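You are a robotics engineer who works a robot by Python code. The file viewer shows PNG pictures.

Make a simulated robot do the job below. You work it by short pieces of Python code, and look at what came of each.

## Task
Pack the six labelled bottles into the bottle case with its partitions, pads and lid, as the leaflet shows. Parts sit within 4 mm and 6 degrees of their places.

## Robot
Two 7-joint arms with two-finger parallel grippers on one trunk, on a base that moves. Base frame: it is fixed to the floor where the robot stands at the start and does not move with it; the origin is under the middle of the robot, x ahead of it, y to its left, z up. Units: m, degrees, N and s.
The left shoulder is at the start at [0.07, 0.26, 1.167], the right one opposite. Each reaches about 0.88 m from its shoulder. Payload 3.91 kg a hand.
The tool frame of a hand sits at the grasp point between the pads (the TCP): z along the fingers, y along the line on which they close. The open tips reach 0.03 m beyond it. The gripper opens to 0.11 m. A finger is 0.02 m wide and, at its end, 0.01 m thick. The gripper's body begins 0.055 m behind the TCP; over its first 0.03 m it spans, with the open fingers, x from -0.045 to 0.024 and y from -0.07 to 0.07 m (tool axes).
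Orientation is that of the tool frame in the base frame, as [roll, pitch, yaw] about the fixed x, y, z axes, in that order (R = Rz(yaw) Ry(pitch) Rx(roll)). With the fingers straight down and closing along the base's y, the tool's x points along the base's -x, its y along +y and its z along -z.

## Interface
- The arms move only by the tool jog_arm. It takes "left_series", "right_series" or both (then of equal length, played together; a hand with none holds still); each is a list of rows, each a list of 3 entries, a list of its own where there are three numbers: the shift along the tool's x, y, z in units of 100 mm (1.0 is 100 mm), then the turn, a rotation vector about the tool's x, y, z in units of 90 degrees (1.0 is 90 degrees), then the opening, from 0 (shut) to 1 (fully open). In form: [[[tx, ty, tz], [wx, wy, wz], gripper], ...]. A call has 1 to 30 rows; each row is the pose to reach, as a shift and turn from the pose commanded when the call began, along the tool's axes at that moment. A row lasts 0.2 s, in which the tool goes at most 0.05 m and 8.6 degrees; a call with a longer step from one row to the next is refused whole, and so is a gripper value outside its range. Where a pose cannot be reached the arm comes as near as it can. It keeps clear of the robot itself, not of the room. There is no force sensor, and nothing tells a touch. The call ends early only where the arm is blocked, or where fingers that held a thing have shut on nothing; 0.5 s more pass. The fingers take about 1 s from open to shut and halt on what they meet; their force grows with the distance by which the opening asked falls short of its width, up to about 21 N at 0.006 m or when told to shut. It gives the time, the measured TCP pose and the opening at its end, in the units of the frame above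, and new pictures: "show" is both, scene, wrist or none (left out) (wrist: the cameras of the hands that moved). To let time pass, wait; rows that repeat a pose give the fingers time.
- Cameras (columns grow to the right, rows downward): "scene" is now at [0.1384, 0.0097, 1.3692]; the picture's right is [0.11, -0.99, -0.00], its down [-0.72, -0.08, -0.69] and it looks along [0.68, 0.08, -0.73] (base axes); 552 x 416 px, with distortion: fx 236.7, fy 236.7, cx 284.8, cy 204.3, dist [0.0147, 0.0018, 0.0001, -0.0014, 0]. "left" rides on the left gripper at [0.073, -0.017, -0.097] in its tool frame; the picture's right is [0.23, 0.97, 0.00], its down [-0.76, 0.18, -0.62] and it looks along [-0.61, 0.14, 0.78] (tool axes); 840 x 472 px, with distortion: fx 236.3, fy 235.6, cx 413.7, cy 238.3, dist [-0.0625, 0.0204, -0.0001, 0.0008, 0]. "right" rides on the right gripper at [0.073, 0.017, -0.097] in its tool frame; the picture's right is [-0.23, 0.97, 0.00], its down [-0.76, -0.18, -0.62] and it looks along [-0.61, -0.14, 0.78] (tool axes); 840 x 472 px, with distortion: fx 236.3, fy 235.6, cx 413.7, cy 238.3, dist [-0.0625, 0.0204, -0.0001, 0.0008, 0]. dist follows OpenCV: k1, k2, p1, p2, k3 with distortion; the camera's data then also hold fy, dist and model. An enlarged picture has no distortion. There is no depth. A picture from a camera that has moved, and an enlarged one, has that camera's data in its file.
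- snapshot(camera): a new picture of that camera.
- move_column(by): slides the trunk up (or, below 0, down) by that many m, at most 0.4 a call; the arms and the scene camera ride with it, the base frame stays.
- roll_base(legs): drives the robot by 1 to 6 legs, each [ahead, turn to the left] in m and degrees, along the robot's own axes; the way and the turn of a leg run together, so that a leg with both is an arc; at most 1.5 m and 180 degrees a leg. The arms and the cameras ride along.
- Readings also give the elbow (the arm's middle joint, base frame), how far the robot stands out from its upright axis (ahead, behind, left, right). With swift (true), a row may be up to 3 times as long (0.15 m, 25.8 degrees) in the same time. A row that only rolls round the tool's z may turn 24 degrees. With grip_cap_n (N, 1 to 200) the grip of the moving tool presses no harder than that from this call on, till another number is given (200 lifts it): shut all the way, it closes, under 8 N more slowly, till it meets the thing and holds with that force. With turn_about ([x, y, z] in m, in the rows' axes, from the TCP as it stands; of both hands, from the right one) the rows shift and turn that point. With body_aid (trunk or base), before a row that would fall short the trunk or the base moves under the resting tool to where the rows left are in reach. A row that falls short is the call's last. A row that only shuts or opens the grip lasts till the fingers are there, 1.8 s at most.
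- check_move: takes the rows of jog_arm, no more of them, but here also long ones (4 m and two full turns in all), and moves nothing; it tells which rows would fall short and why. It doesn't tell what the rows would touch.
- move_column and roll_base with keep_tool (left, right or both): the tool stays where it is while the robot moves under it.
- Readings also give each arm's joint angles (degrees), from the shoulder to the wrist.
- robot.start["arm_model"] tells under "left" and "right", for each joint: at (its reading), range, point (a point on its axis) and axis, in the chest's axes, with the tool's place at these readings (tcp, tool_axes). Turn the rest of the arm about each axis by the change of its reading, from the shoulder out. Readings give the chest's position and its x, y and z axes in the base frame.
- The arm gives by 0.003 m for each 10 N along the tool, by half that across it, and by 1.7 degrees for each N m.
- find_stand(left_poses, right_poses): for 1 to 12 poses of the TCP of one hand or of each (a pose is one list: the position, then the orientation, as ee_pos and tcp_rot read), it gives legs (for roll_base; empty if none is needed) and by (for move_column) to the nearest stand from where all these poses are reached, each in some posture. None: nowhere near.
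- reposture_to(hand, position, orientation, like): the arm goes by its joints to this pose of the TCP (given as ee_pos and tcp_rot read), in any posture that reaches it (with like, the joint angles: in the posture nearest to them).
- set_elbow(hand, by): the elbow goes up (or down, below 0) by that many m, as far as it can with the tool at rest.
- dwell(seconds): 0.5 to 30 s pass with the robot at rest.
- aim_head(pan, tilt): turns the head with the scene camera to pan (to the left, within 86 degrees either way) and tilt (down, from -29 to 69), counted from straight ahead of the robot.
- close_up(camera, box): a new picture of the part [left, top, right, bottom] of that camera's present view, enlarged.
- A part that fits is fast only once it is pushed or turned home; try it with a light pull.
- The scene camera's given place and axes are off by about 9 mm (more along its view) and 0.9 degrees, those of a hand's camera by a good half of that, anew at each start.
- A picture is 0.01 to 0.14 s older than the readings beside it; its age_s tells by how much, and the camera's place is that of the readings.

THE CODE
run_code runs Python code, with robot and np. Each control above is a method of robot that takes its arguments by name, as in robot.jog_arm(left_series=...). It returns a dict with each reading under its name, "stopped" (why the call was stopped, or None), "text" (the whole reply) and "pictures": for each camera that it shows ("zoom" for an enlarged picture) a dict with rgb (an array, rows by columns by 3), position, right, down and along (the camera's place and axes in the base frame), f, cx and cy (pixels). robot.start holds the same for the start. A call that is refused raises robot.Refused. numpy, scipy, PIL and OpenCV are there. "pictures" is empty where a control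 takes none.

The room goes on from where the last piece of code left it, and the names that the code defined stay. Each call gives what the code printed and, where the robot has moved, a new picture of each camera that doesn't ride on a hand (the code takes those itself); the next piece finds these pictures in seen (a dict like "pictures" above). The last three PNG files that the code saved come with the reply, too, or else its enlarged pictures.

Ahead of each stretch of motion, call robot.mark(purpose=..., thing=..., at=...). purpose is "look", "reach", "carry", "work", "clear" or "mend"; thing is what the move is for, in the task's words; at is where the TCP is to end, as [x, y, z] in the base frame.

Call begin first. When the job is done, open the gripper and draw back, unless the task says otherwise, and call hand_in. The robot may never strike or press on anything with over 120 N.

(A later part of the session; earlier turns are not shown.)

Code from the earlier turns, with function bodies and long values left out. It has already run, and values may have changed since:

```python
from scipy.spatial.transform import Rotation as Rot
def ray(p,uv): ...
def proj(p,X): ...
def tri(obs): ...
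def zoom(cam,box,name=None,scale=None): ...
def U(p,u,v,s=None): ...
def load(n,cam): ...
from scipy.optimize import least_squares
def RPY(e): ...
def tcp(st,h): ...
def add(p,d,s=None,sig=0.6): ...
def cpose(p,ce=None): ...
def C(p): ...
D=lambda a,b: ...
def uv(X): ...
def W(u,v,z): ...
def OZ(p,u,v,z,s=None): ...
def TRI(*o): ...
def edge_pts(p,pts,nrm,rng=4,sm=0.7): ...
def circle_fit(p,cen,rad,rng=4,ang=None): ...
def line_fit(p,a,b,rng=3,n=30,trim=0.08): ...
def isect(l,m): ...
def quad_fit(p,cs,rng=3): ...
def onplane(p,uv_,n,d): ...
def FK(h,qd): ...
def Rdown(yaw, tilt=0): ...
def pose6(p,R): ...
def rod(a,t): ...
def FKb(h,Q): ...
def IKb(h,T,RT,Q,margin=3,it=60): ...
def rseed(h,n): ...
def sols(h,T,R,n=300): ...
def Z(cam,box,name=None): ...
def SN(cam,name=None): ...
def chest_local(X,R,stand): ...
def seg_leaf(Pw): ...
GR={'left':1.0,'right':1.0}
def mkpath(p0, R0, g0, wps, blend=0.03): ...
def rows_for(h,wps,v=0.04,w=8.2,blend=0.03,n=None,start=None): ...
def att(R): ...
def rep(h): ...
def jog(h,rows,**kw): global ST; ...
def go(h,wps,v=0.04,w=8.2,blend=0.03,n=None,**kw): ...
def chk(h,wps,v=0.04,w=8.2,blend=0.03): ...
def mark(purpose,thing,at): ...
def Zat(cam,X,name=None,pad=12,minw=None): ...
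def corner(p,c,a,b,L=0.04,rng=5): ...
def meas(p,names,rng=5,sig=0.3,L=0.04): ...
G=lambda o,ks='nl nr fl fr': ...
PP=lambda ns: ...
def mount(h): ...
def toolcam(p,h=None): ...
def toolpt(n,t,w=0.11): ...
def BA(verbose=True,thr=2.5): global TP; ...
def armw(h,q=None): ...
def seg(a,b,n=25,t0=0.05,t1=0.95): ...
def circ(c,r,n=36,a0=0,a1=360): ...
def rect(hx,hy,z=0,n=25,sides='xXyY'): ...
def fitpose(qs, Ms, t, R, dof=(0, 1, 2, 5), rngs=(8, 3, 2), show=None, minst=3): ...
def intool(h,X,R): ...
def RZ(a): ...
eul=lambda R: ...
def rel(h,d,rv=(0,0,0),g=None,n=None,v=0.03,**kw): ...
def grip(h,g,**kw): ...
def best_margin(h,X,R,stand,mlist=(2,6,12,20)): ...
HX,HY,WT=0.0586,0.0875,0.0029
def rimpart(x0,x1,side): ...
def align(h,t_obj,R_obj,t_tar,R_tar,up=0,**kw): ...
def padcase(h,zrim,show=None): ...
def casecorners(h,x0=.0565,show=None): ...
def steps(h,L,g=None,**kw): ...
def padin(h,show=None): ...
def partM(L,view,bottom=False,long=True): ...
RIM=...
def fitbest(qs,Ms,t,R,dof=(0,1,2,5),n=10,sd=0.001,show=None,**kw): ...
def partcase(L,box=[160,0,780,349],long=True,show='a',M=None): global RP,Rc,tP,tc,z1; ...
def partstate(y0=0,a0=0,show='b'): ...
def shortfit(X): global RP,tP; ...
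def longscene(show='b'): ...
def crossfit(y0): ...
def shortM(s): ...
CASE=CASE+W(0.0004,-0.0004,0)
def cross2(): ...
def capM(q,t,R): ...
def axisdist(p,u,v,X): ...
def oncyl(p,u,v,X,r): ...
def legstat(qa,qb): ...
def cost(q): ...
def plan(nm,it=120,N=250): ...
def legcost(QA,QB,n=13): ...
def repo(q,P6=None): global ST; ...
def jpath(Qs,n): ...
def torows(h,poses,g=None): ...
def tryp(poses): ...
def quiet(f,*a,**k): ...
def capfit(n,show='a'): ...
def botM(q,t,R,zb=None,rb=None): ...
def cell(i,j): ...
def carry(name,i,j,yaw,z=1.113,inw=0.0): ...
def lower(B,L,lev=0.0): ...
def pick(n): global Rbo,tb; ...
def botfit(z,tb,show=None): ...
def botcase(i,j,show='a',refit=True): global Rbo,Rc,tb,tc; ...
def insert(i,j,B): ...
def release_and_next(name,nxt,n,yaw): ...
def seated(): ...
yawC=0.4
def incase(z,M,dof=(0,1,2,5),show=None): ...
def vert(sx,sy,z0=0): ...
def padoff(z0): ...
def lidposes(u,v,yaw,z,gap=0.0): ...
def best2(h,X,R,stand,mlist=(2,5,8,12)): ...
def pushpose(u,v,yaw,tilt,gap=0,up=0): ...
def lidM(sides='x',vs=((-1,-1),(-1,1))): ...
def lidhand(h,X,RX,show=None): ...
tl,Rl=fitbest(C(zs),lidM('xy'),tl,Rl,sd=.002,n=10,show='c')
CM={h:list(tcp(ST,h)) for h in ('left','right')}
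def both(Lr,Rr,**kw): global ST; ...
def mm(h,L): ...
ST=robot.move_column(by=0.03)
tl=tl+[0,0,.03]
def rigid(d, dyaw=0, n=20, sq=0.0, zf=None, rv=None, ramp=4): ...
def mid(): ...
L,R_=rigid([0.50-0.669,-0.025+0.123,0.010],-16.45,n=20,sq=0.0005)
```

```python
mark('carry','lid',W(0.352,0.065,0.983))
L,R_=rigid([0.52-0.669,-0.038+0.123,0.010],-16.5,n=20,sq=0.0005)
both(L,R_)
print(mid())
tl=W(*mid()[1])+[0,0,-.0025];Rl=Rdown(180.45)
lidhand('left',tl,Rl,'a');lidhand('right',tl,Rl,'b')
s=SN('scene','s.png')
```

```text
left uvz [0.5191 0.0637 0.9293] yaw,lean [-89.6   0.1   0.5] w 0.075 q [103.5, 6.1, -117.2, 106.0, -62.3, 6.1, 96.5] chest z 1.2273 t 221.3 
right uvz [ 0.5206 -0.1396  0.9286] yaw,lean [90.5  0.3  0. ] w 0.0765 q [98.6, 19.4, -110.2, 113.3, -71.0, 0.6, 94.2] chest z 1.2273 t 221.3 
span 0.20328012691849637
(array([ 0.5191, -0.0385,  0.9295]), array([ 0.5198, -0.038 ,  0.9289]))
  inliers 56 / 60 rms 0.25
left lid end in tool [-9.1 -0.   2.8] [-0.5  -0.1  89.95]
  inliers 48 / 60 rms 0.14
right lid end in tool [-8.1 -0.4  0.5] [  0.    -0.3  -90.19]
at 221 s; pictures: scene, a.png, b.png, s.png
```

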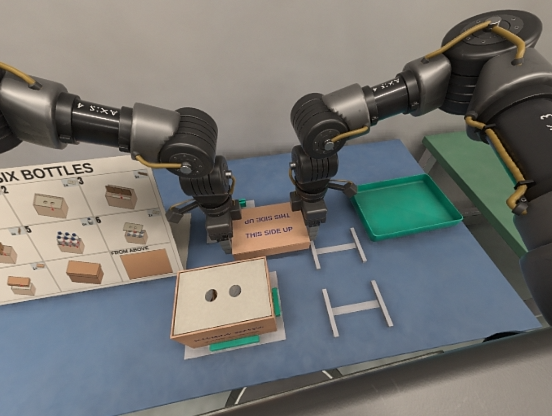

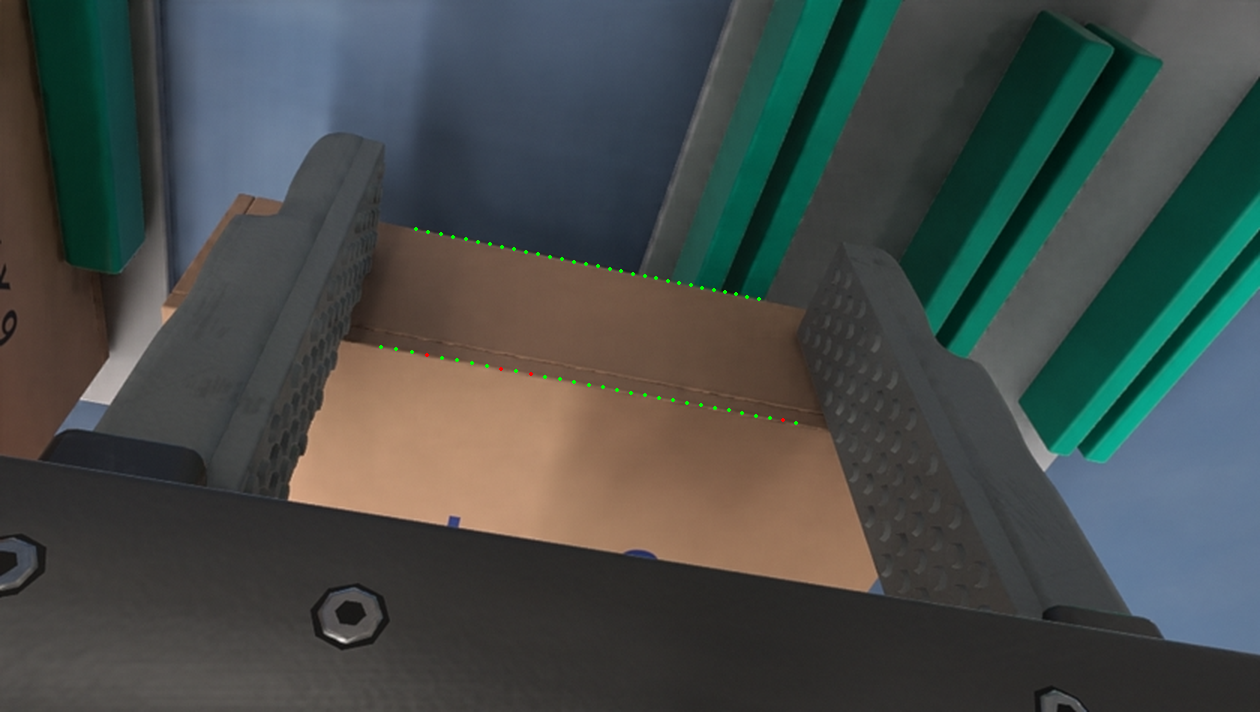

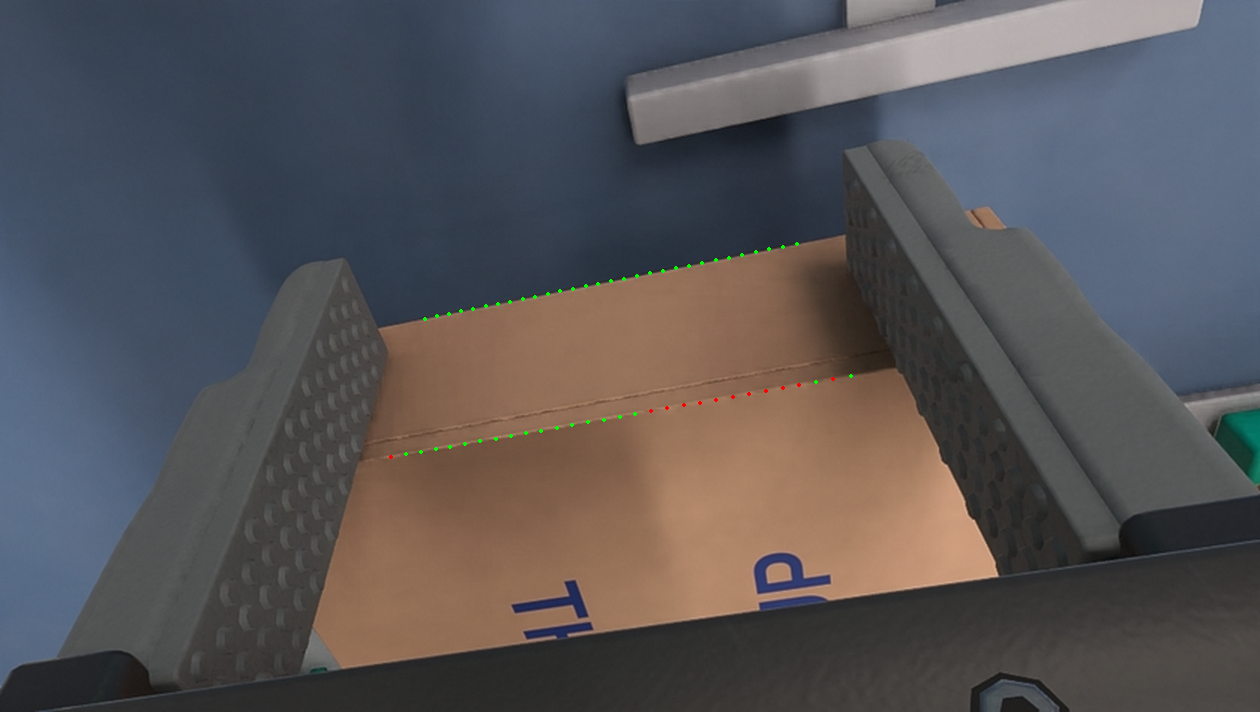

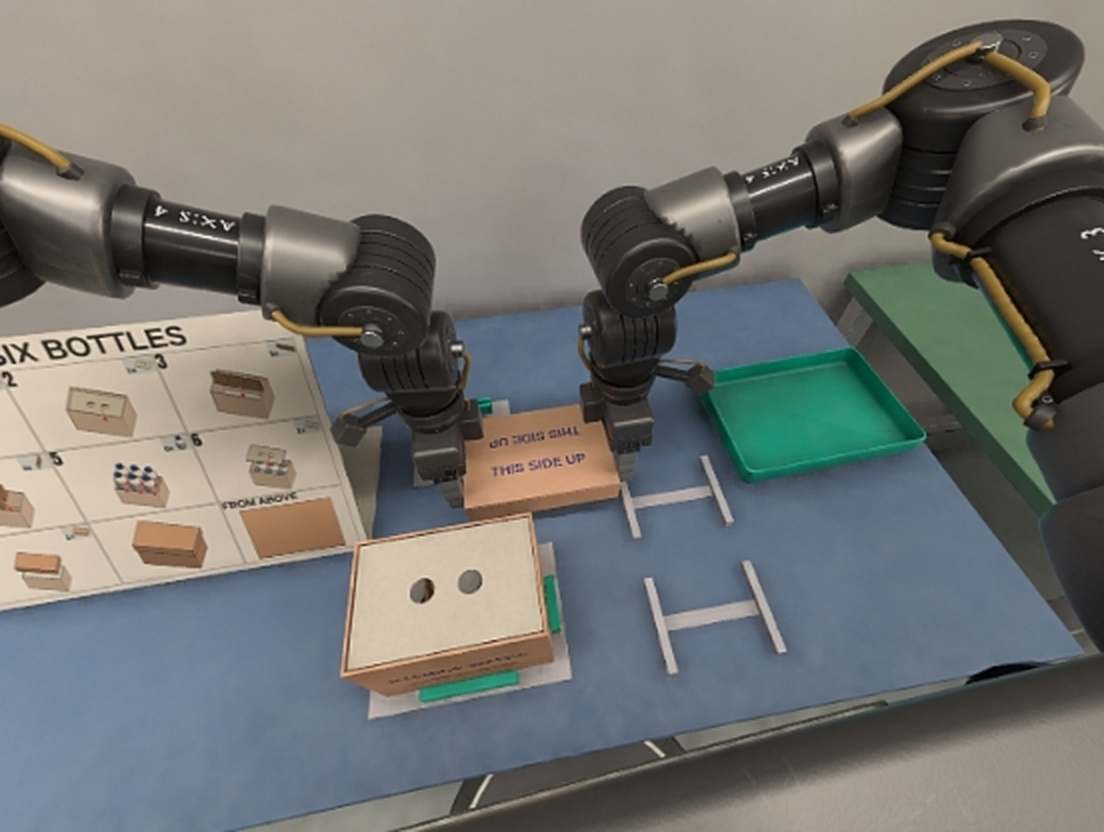

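```python
def column(by):
    global ST
    ST=robot.move_column(by=by)
    for h in CM: CM[h][0]=CM[h][0]+[0,0,by];rep(h)
column(0.195)
print(mid())
tl=W(*mid()[1])+[0,0,-.002]
lidhand('left',tl,Rl);lidhand('right',tl,Rl)
m=mid()[0]
L,R_=rigid([0.352-m[0],0.0645-m[1],1.028-m[2]],0,n=20,sq=0.0)
print(robot.check_move(left_series=L,right_series=R_)['text'])
z=Zat('scene',np.r_[PP(G('case')),[tl+[.1,.1,0],tl+[.1,-.1,0]]],'z.png',pad=15)
```

```text
left uvz [0.5194 0.0646 1.1237] yaw,lean [-89.6  -0.    0.5] w 0.075 q [103.1, 6.2, -117.1, 105.8, -62.5, 5.9, 96.2] chest z 1.4243 t 224.8 
right uvz [ 0.5208 -0.1403  1.1219] yaw,lean [90.3  0.2 -0.2] w 0.0765 q [98.4, 19.2, -110.3, 113.1, -71.1, 0.5, 94.3] chest z 1.4243 t 224.8 
(array([ 0.5191, -0.0385,  1.1245]), array([ 0.5201, -0.0378,  1.1228]))
  inliers 46 / 60 rms 0.2
left lid end in tool [-8.6  0.   1.8] [-0.5   0.   90.01]
  inliers 52 / 60 rms 0.23
right lid end in tool [-8.  -0.1  0.4] [  0.2   -0.2  -90.19]
every row is in reach
at 225 s; pictures: scene, z.png
```

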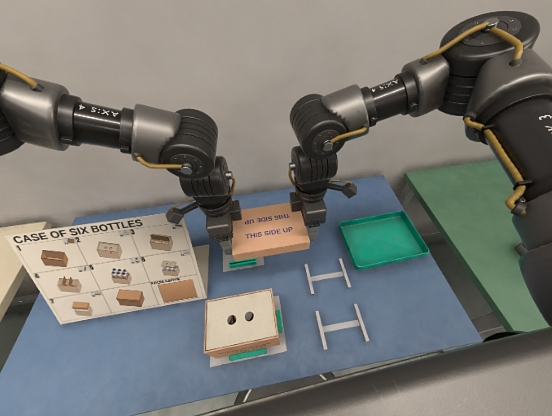

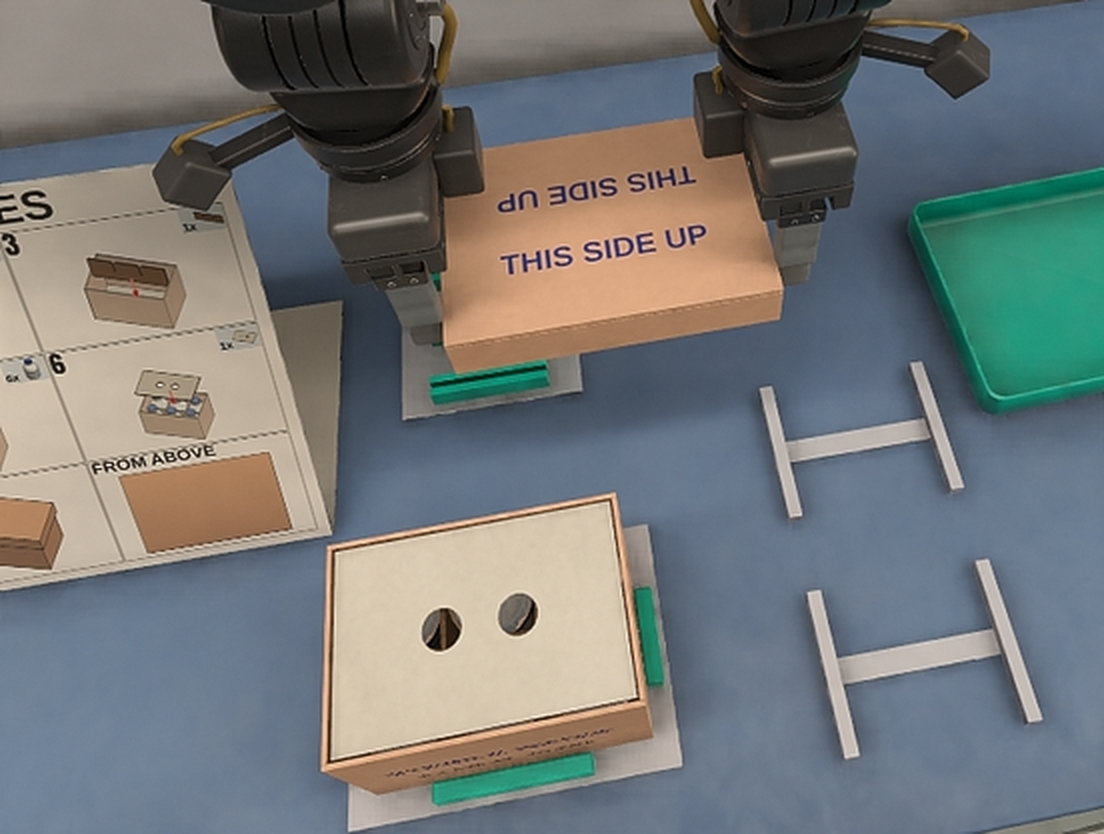

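```python
zc=Zat('scene',PP(G('case')),pad=18);qc=C(zc)
tc,Rc=fitbest(qc,np.r_[RIM,vert(-1,-1),vert(-1,1)],CASE,Rdown(180+yawC),dof=(0,1,2,5),show='a',minst=2)
print('case',uv(tc),att(Rc), 'CASE',uv(CASE))
cor=tl+np.array([[a*.063,b*.092,z] for a in(-1,1) for b in(-1,1) for z in (0,.035)])@Rl.T
zl=Zat('scene',cor,pad=8);ql=C(zl)
t1,R1=fitbest(ql,lidM(),tl,Rl,dof=(0,1,2,5),sd=.0015,minst=2)
print('lid',uv(t1),att(R1))
t2,R2=fitbest(ql,lidM(),t1,R1,dof=(0,1,2,3,4,5),show='b',minst=2)
print('lid6',uv(t2),att(R2),mid())
```

```text
inliers 199 / 240 rms 0.2
case [0.3515 0.0647 0.9793] [-179.582    0.       0.   ] CASE [0.3525 0.0648 0.9769]
  inliers 94 / 138 rms 0.25
lid [ 0.5176 -0.0378  1.1216] [-179.6409    0.        0.    ]
  inliers 100 / 138 rms 0.29
lid6 [ 0.5189 -0.0373  1.1196] [179.963    0.3222  -0.6234] (array([ 0.5191, -0.0385,  1.1245]), array([ 0.5201, -0.0378,  1.1228]))
at 225 s; pictures: a.png, b.png
```

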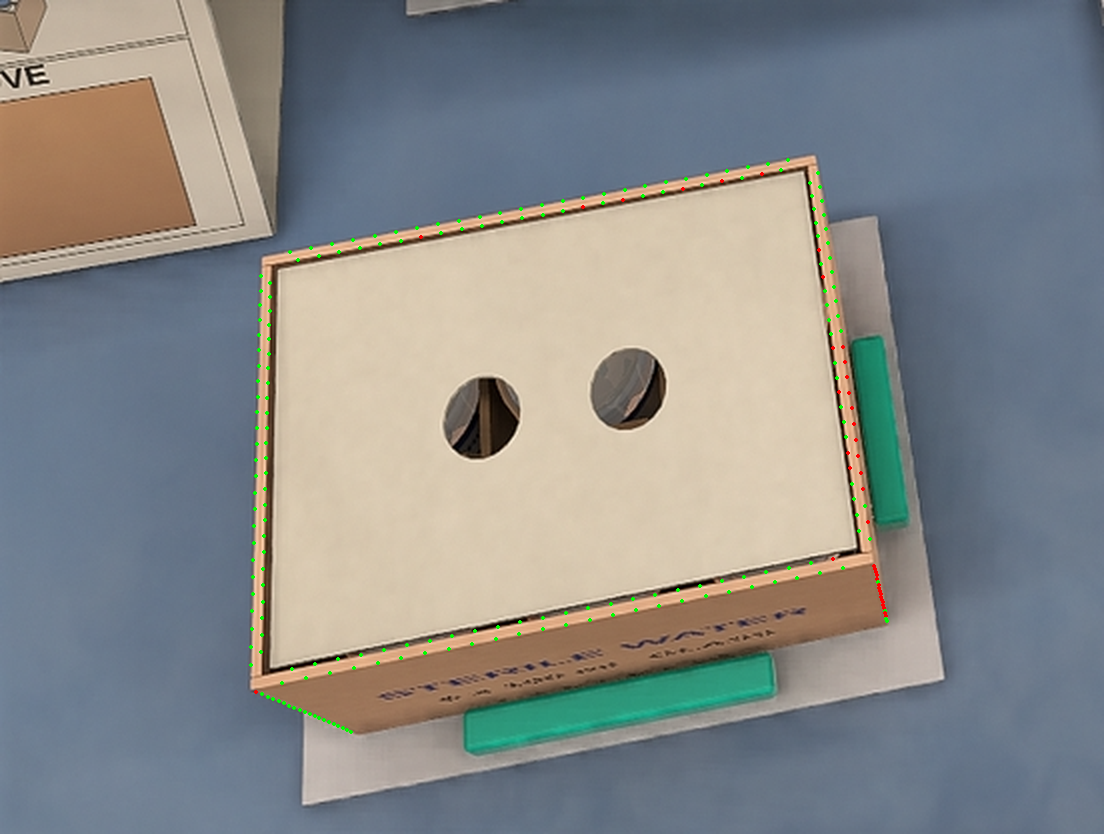

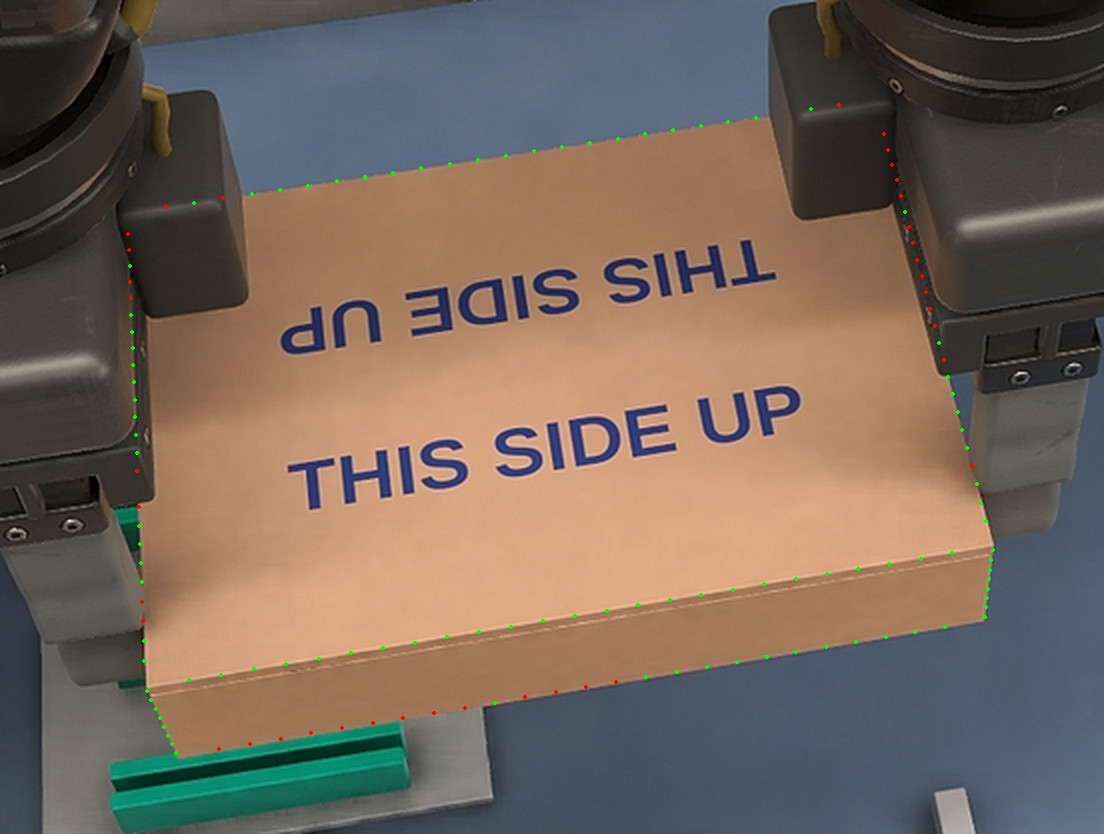

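```python
L,R_=rigid([-0.1665,0.1023,-0.096],0,n=22,sq=0.0003)
print(robot.check_move(left_series=L,right_series=R_)['text'])
both(L,R_)
print(mid())
tl=W(*mid()[1])+[0,0,-.002]
lidhand('left',tl,Rl);lidhand('right',tl,Rl)
l=SN('left','l.png');r=SN('right','r.png')
z=Zat('scene',PP(G('case')),'z.png',pad=22)
```

```text
every row is in reach
left uvz [0.3532 0.1667 1.0275] yaw,lean [-89.7   0.3   0.6] w 0.075 q [89.1, 14.4, -128.3, 136.8, -62.7, -27.7, 114.3] chest z 1.4224 t 229.5 
right uvz [ 0.3551 -0.0366  1.0273] yaw,lean [90.3 -0.2 -0.3] w 0.0765 q [85.7, -6.5, -117.4, 122.4, -69.1, -17.4, 128.4] chest z 1.4224 t 229.5 
span 0.2033074764980373
(array([0.3526, 0.0638, 1.0285]), array([0.3542, 0.0651, 1.0274]))
  inliers 50 / 60 rms 0.29
left lid end in tool [-1.8  0.4 -6.4] [-0.6  -0.3  89.95]
  inliers 58 / 60 rms 0.21
right lid end in tool [-10.6   0.3   7.2] [  0.3   0.2 -90.1]
at 229 s; pictures: scene, l.png, r.png, z.png
```

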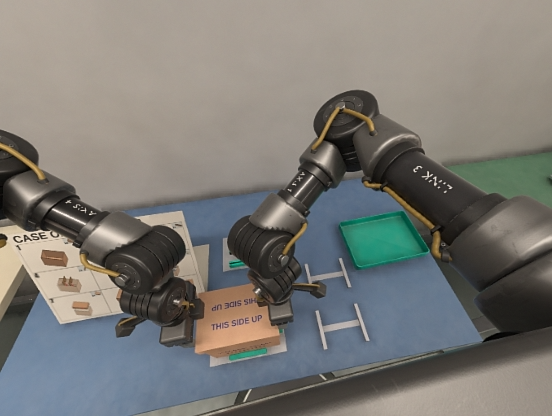

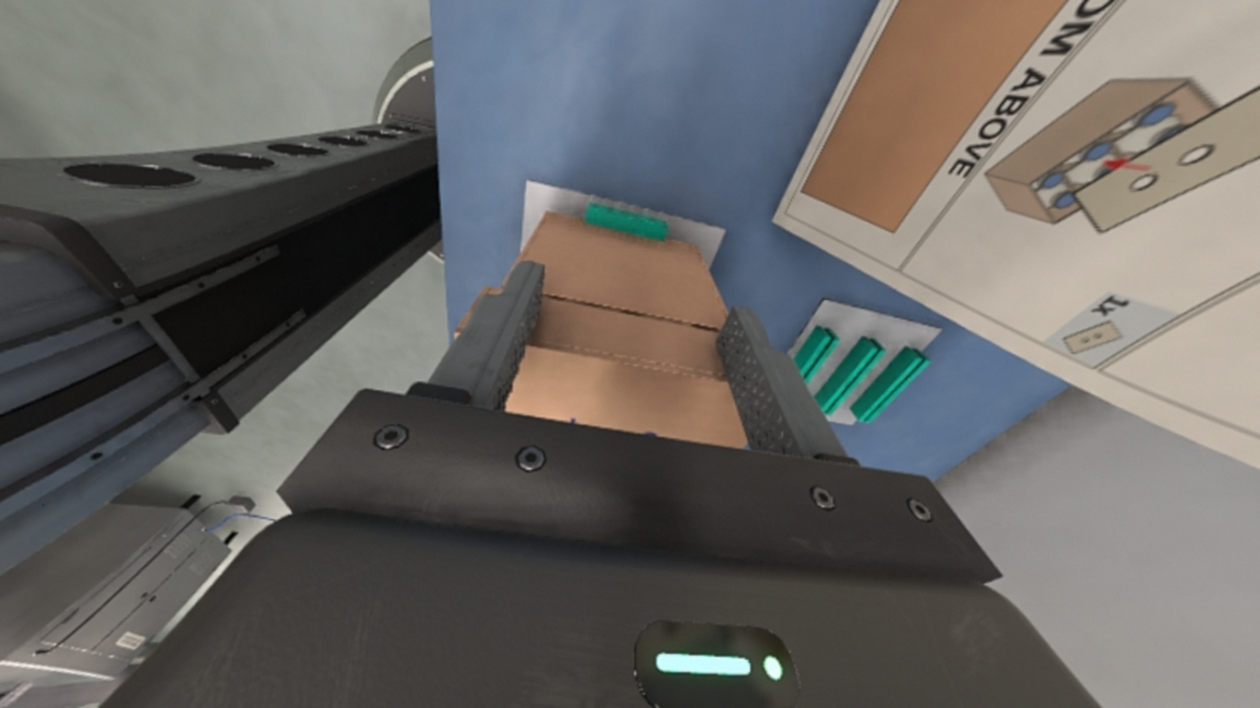

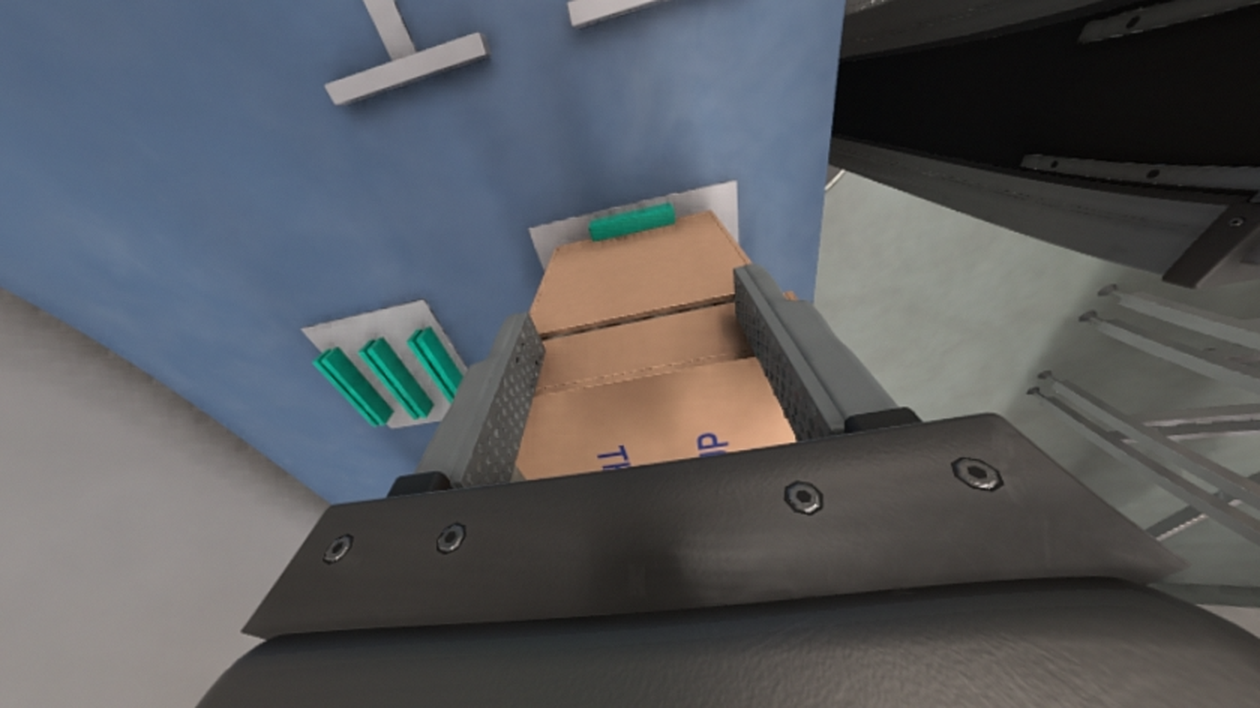

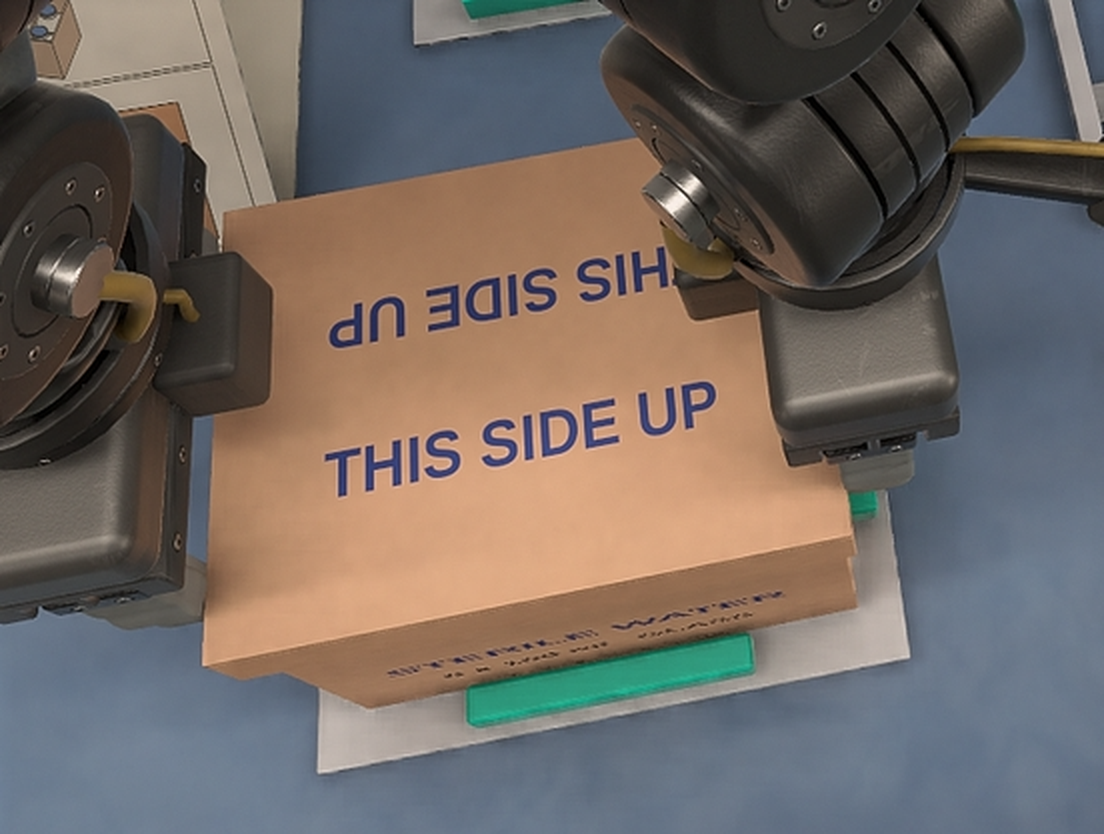

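```python
zL=Z('left',[290,110,530,290],'l.png');zR=Z('right',[320,110,560,320],'r.png')
print(zL['rgb'].shape,zR['rgb'].shape)
zs=Zat('scene',PP(G('case')),pad=18);qs=C(zs)
print(uv(qs['position']),uv(qc['position']),qs['along'],qc['along'])
LM=np.r_[seg([-.063,-.092,0],[-.063,.092,0],40),seg([.063,-.092,0],[.063,.03,0],30),seg([-.063,-.092,0],[0,-.092,0],20),seg([.052,-.092,0],[.063,-.092,0],5),seg([-.063,.092,0],[-.04,.092,0],14),seg([-.063,-.092,0],[-.063,-.092,.035],6),seg([-.063,-.092,.035],[-.063,-.08,.035],6),seg([-.063,.092,0],[-.063,.092,.035],6)]
t1,R1=fitbest(qs,LM,tl,Rl,dof=(0,1,2,5),sd=.0015,minst=2,show='a');print('lid',uv(t1),att(R1))
CB=np.r_[vert(-1,-1,.01),vert(-1,1),seg([-HX,-HY,.126],[-HX,-.055,.126],12),seg([-HX,.055,.126],[-HX,HY,.126],12)]
t3,R3=fitbest(qc,CB,tc,Rc,dof=(0,1),minst=2);print('case before',uv(t3))
t4,R4=fitbest(qs,CB,tc,Rc,dof=(0,1),minst=2);print('case now',uv(t4))
```

```text
(475, 840, 3) (475, 840, 3)
[ 0.1924 -0.0329  1.621 ] [ 0.1932 -0.0334  1.622 ] [ 0.6051  0.0979 -0.7901] [ 0.6045  0.098  -0.7905]
  inliers 115 / 127 rms 0.2
lid [0.3519 0.0654 1.0259] [-179.6488    0.        0.    ]
  inliers 58 / 64 rms 0.17
case before [0.3518 0.0652 0.9793]
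  inliers 53 / 62 rms 0.18
case now [0.3518 0.0652 0.9793]
at 229 s; pictures: l.png, r.png, a.png
```

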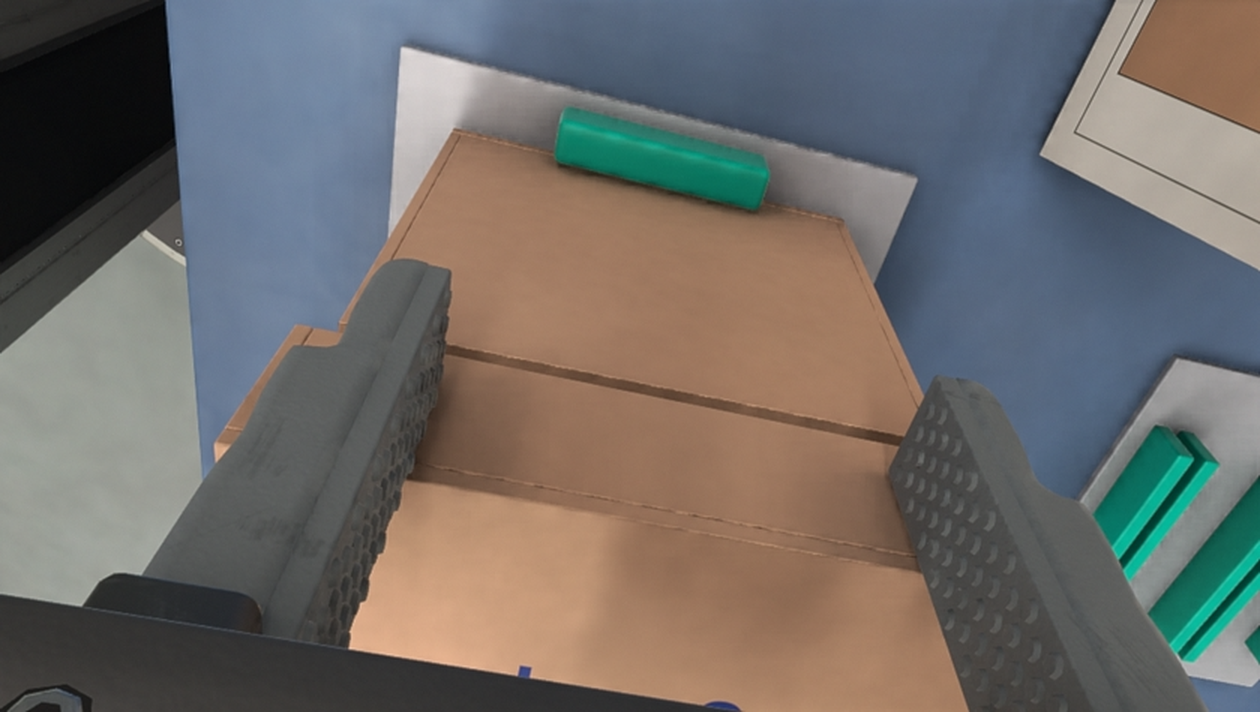

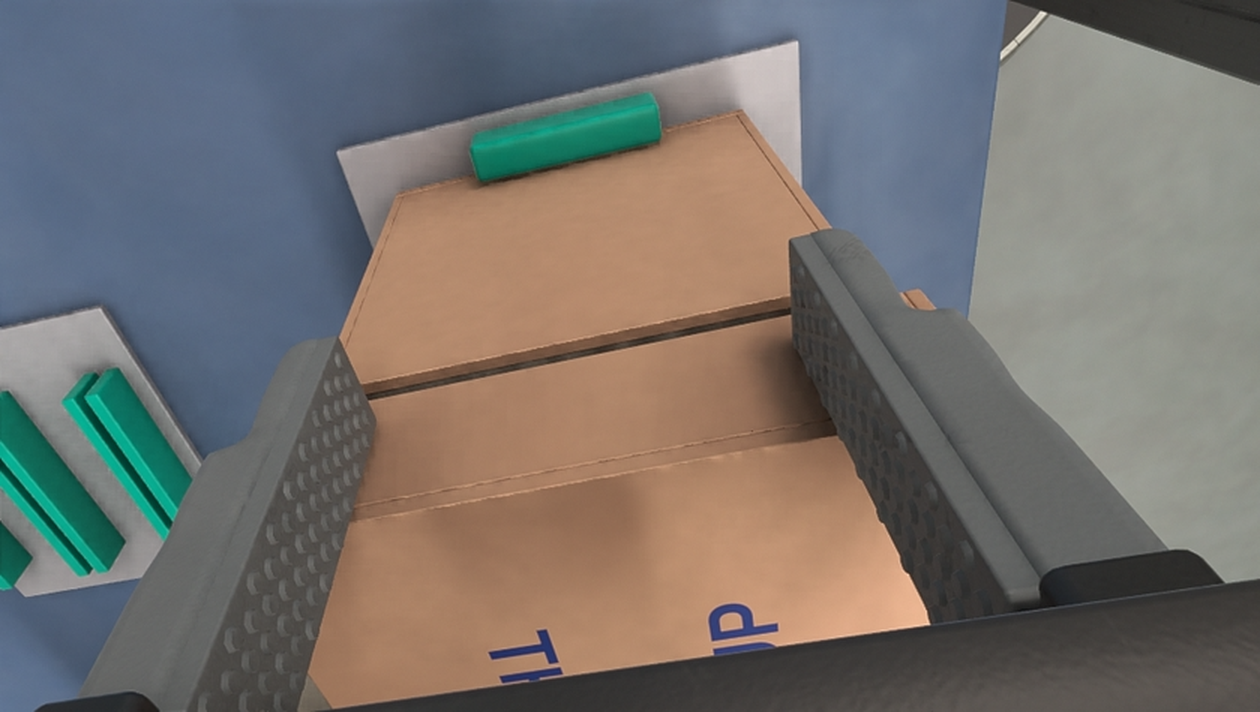

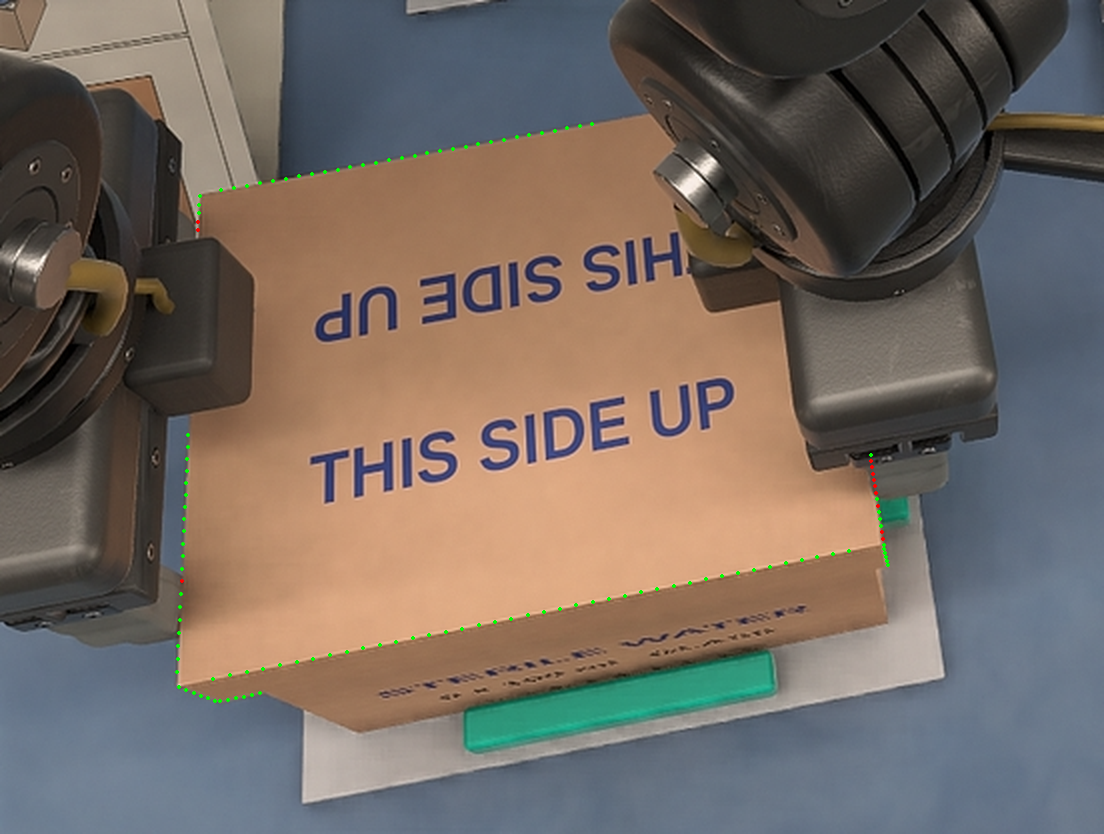

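```python
def endfit(h,z,tlid,show=None,z0=0.0,rim=True):
    s=1 if h=='right' else -1;q=C(z)
    M=np.r_[seg([-HX,s*HY,.05],[-HX,s*HY,.124],20),seg([HX,s*HY,.03],[HX,s*HY,.124],25),seg([-HX,s*HY,.126],[-.036,s*HY,.126],10),seg([.038,s*HY,.126],[HX,s*HY,.126],10)]
    if rim: M=np.r_[M,seg([-.035,s*HY,0],[.05,s*HY,0],30)]
    t,R=fitbest(q,M,CASE,Rdown(180+yawC),dof=(0,1,2,5),sd=.0015,n=16,minst=2,show=show and show[0])
    ML=np.r_[seg([-.036,s*.092,0],[.045,s*.092,0],30),seg([-.036,s*.092,.035],[.05,s*.092,.035],30),seg([-.063,s*.092,.003 if h=='left' else .029],[-.063,s*.092,.034],20 if h=='left' else 8),seg([-.0625,s*.092,.035],[-.058 if h=='left' else -.060,s*.092,.035],8)]
    t2,R2=fitbest(q,ML,t+R@tlid,R,dof=(0,1,2,5),sd=.001,n=16,minst=1.5,show=show and show[1])
    print(h,'case',uv(t),att(R)[0].round(2),' lid end bottom centre - nominal (u,-v,down) mm',((R.T@(t2+R2@[0,s*.092,.035]-t)-[0,s*.092,0])*1e3).round(2),'yaw diff',(att(R2)[0]-att(R)[0]).round(2))
endfit('left',zL,[0,0,-.047],'ab');endfit('right',zR,[0,0,-.048],'cd')
```

```text
inliers 80 / 95 rms 0.17
  inliers 71 / 85 rms 0.28
left case [0.3513 0.0651 0.9813] -179.72  lid end bottom centre - nominal (u,-v,down) mm [ 1.03 -1.22 -9.79] yaw diff -0.02
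  inliers 80 / 95 rms 0.13
  inliers 56 / 76 rms 0.15
right case [0.3531 0.0652 0.9812] -179.66  lid end bottom centre - nominal (u,-v,down) mm [  1.34   1.25 -12.11] yaw diff 0.03
at 229 s; pictures: b.png, c.png, d.png
```

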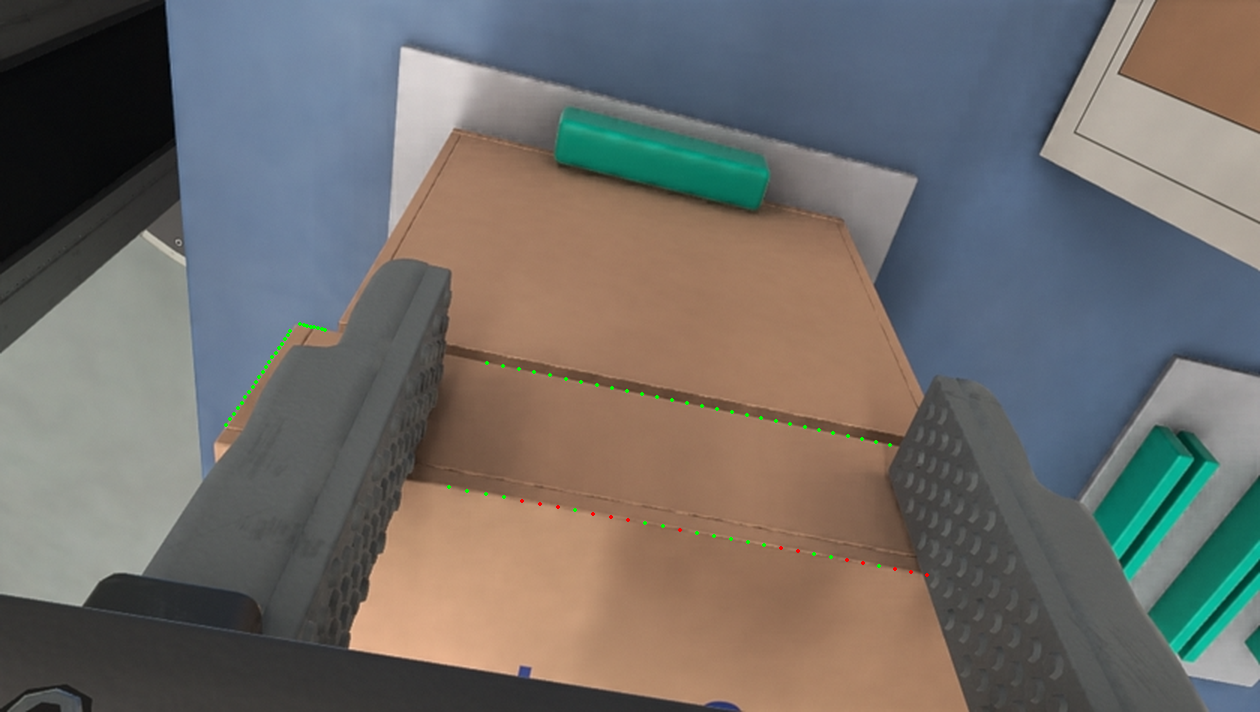

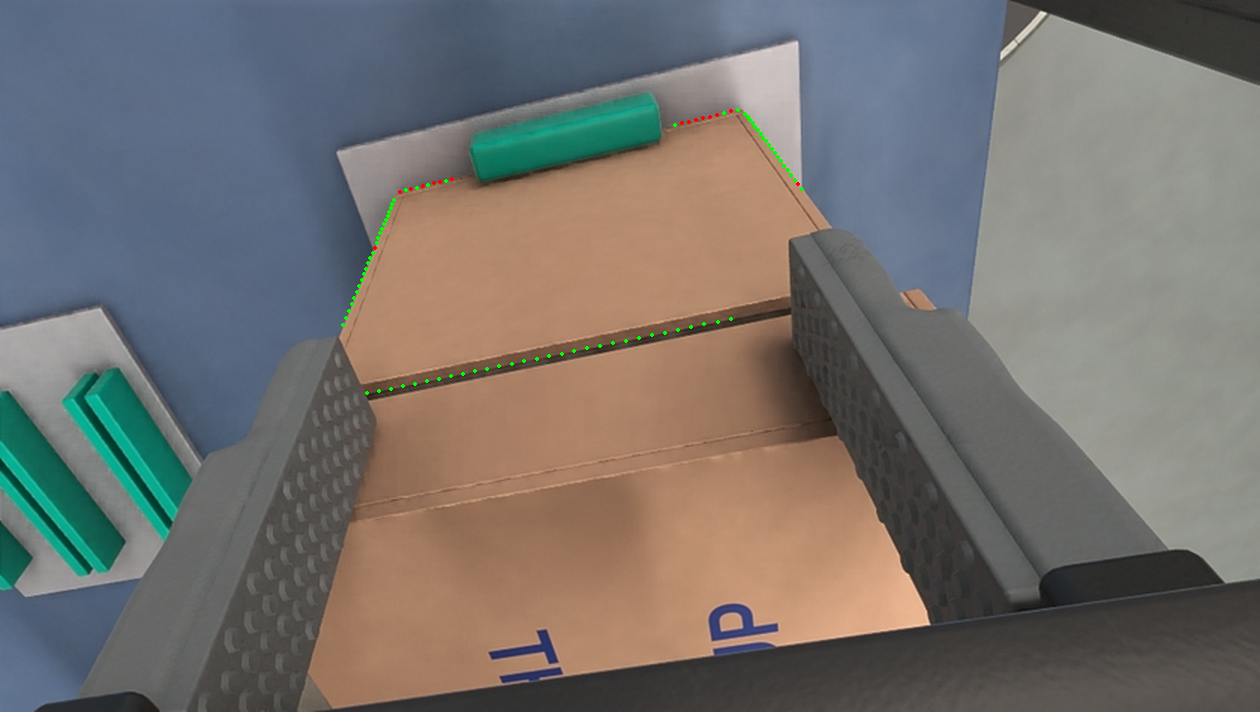

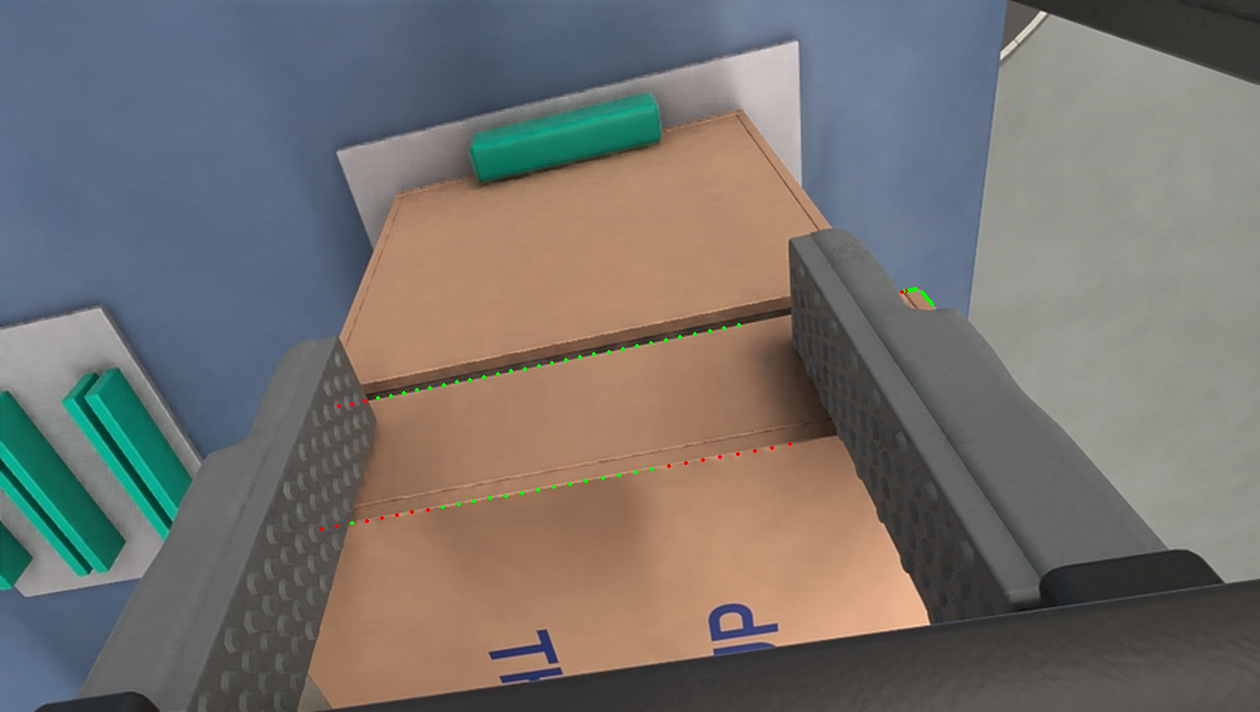

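```python
def pick(q,a,b,n=16,sc=1.5,rg=2,minst=1.5):
    a=(np.array(a,float)+.5)/sc-.5;b=(np.array(b,float)+.5)/sc-.5
    P=a+np.linspace(.06,.94,n)[:,None]*(b-a);T=(b-a)/np.linalg.norm(b-a);N=np.tile([T[1],-T[0]],(n,1))
    E,s=edge_pts(q,P,N,rg);k=s>minst
    return E[k] if k.sum()>n/3 else P
qL,qR=C(zL),C(zR)
def cv(sx,sy): return ('c',[sx*HX,sy*HY,0],[sx*HX,sy*HY,.126])
def ch(sy,z,i=0): return ('c',[-HX,sy*(HY-i),z],[HX,sy*(HY-i),z])
def lv(sx,sy): return ('l',[sx,sy,0],[sx,sy,1])
def lh(sy,z): return ('l',[-1,sy,z],[1,sy,z])
OB=[(0,cv(-1,-1),pick(qL,(455,129),(345,312))),(0,cv(1,-1),pick(qL,(846,220),(924,398))),
(0,ch(-1,.126),np.r_[pick(qL,(455,128),(550,149),6),pick(qL,(770,201),(846,219),6)]),(0,ch(-1,0),pick(qL,(450,345),(900,435))),
(0,lh(-1,1),np.r_[pick(qL,(450,356),(895,445)),pick(qL,(297,324),(330,331),3)]),(0,lh(-1,0),pick(qL,(415,479),(915,570))),(0,lv(-1,-1),pick(qL,(297,324),(217,440))),
(1,cv(1,1),pick(qR,(397,193),(340,333))),(1,cv(-1,1),pick(qR,(743,110),(830,226))),(1,ch(1,.126),np.r_[pick(qR,(397,193),(470,176),6),pick(qR,(665,127),(743,109),6)]),
(1,ch(1,0),pick(qR,(366,385),(788,295))),(1,ch(1,0,WT),pick(qR,(370,393),(788,306))),(1,lh(1,1),np.r_[pick(qR,(372,400),(790,314)),pick(qR,(905,291),(919,288),2)]),(1,lh(1,0),pick(qR,(355,521),(833,435))),(1,lv(-1,1),pick(qR,(920,289),(936,308),8))]
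def sceneobs(i,q,t,R,lines):
    out=[]
    for kind,a,b,f0,f1 in lines:
        S=np.array([.063,.092,.035]) if kind=='l' else 1;A=np.array(a)*S;B=np.array(b)*S
        P=proj(q,t+np.array([A+(B-A)*f0,A+(B-A)*f1])@R.T);out.append((i,(kind,a,b),pick(q,P[0],P[1],12,sc=1)))
    return out
SL=[('l',[-1,-1,0],[-1,1,0],0,1),('l',[1,-1,0],[1,1,0],0,.7),('l',[-1,-1,0],[1,-1,0],0,.5),('l',[-1,1,0],[1,1,0],0,.15),('l',[-1,-1,0],[-1,-1,1],0,1),('l',[-1,-1,1],[-1,1,1],0,.06),('l',[-1,1,0],[-1,1,1],0,1)]
SCB=[cv(-1,-1)+(.1,1),cv(-1,1)+(.1,1),('c',[-HX,-HY,.126],[-HX,HY,.126],0,.18),('c',[-HX,-HY,.126],[-HX,HY,.126],.82,1)]
SCR=[('c',[-HX,-HY,0],[-HX,HY,0],0,1),('c',[HX,-HY,0],[HX,HY,0],0,1),ch(-1,0)+(0,1),ch(1,0)+(0,1)]
OB+=sceneobs(2,qs,t1,R1,SL)+sceneobs(2,qs,t4,R4,SCB)+sceneobs(3,qc,tc,Rc,SCR)+sceneobs(3,qc,t3,R3,SCB)
def joint(QS,OB,z0,sdim=.0003):
    R0=Rdown(180+yawC);nq=len(QS)
    def f(x,split=False):
        res=[];Rl_=Rot.from_rotvec(x[3:6]).as_matrix();S=np.array([.063,.092,.035])+x[6:9];SC=1+x[9:12]/np.array([HX,HY,.126])
        for i,(kind,a,b),E in OB:
            X=np.array([a,b],float)
            X=(X*S-[0,0,S[2]])@Rl_.T+x[:3] if kind=='l' else X*SC
            X=X[0]+np.linspace(0,1,2)[:,None]*(X[1]-X[0])
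            e=x[12+6*i:18+6*i];X=CASE+(X@Rot.from_rotvec(e[3:]).as_matrix().T+e[:3])@R0.T
            P=proj(QS[i],X);T=(P[1]-P[0])/np.linalg.norm(P[1]-P[0]);res.append((E-P[0])@np.array([T[1],-T[0]]))
        if split: return res
        pr=[x[6:9]/sdim,x[9:12]/np.array([.00015,.00015,.0006])]+[x[12+6*i:18+6*i]/np.array([.002]*3+[.005]*3) for i in range(nq)]
        return np.concatenate([r/(.3*np.sqrt(len(r)/2)) for r in res]+pr)
    x=np.zeros(12+6*nq);x[2]=z0
    s=least_squares(f,x,x_scale=1e-3,loss='soft_l1');sd=np.sqrt(np.diag(np.linalg.inv(s.jac.T@s.jac)))
    print('lid bottom centre (u,-v,down) mm',(s.x[:3]*1e3).round(2),'+-',(sd[:3]*1e3).round(2),'rot',np.degrees(s.x[3:6]).round(2),'+-',np.degrees(sd[3:6]).round(2))
    print('dims',(s.x[6:12]*1e3).round(2));print('res',[round(float(np.sqrt((r**2).mean())),2) for r in f(s.x,True)])
    for i in range(nq): print(i,(s.x[12+6*i:15+6*i]*1e3).round(1),np.degrees(s.x[15+6*i:18+6*i]).round(2))
    return s.x
x=joint([qL,qR,qs,qc],OB,-.012)
x=joint([qL,qR],[o for o in OB if o[0]<2],-.012)
```

```text
lid bottom centre (u,-v,down) mm [  0.55  -0.57 -13.09] +- [0.26 0.11 0.29] rot [-0.39  0.04  0.13] +- [0.08 0.14 0.06]
dims [ 0.07  0.01  0.44  0.16  0.   -4.3 ]
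res [0.35, 0.2, 0.84, 0.22, 0.13, 0.63, 0.25, 0.14, 0.48, 0.61, 0.57, 0.63, 0.38, 0.84, 0.11, 0.17, 0.09, 0.38, 0.88, 0.72, 0.14, 0.4, 0.17, 0.61, 0.12, 0.13, 0.13, 0.04, 0.14, 1.4, 0.17, 0.66, 0.12, 0.1]
0 [-1.  -0.2 -0.6] [-0.09 -0.03 -0.03]
1 [ 0.5 -0.4 -0.2] [0.17 0.11 0.01]
2 [-0.8 -0.1  0.1] [-0.07  0.07 -0.04]
3 [-0.8  0.  -1.6] [-0.01 -0.07 -0.  ]
lid bottom centre (u,-v,down) mm [  0.64  -0.6  -13.35] +- [0.44 0.12 0.6 ] rot [-0.37  0.05  0.12] +- [0.09 0.16 0.09]
dims [-0.    0.11  0.33  0.11 -0.05 -4.41]
res [0.35, 0.2, 0.84, 0.22, 0.13, 0.63, 0.25, 0.14, 0.48, 0.61, 0.58, 0.62, 0.38, 0.84, 0.11]
0 [-1.  -0.3 -0.7] [-0.09 -0.02 -0.03]
1 [ 0.5 -0.2 -0.3] [0.17 0.12 0.02]
at 229 s; pictures: none, as the robot has not moved
```

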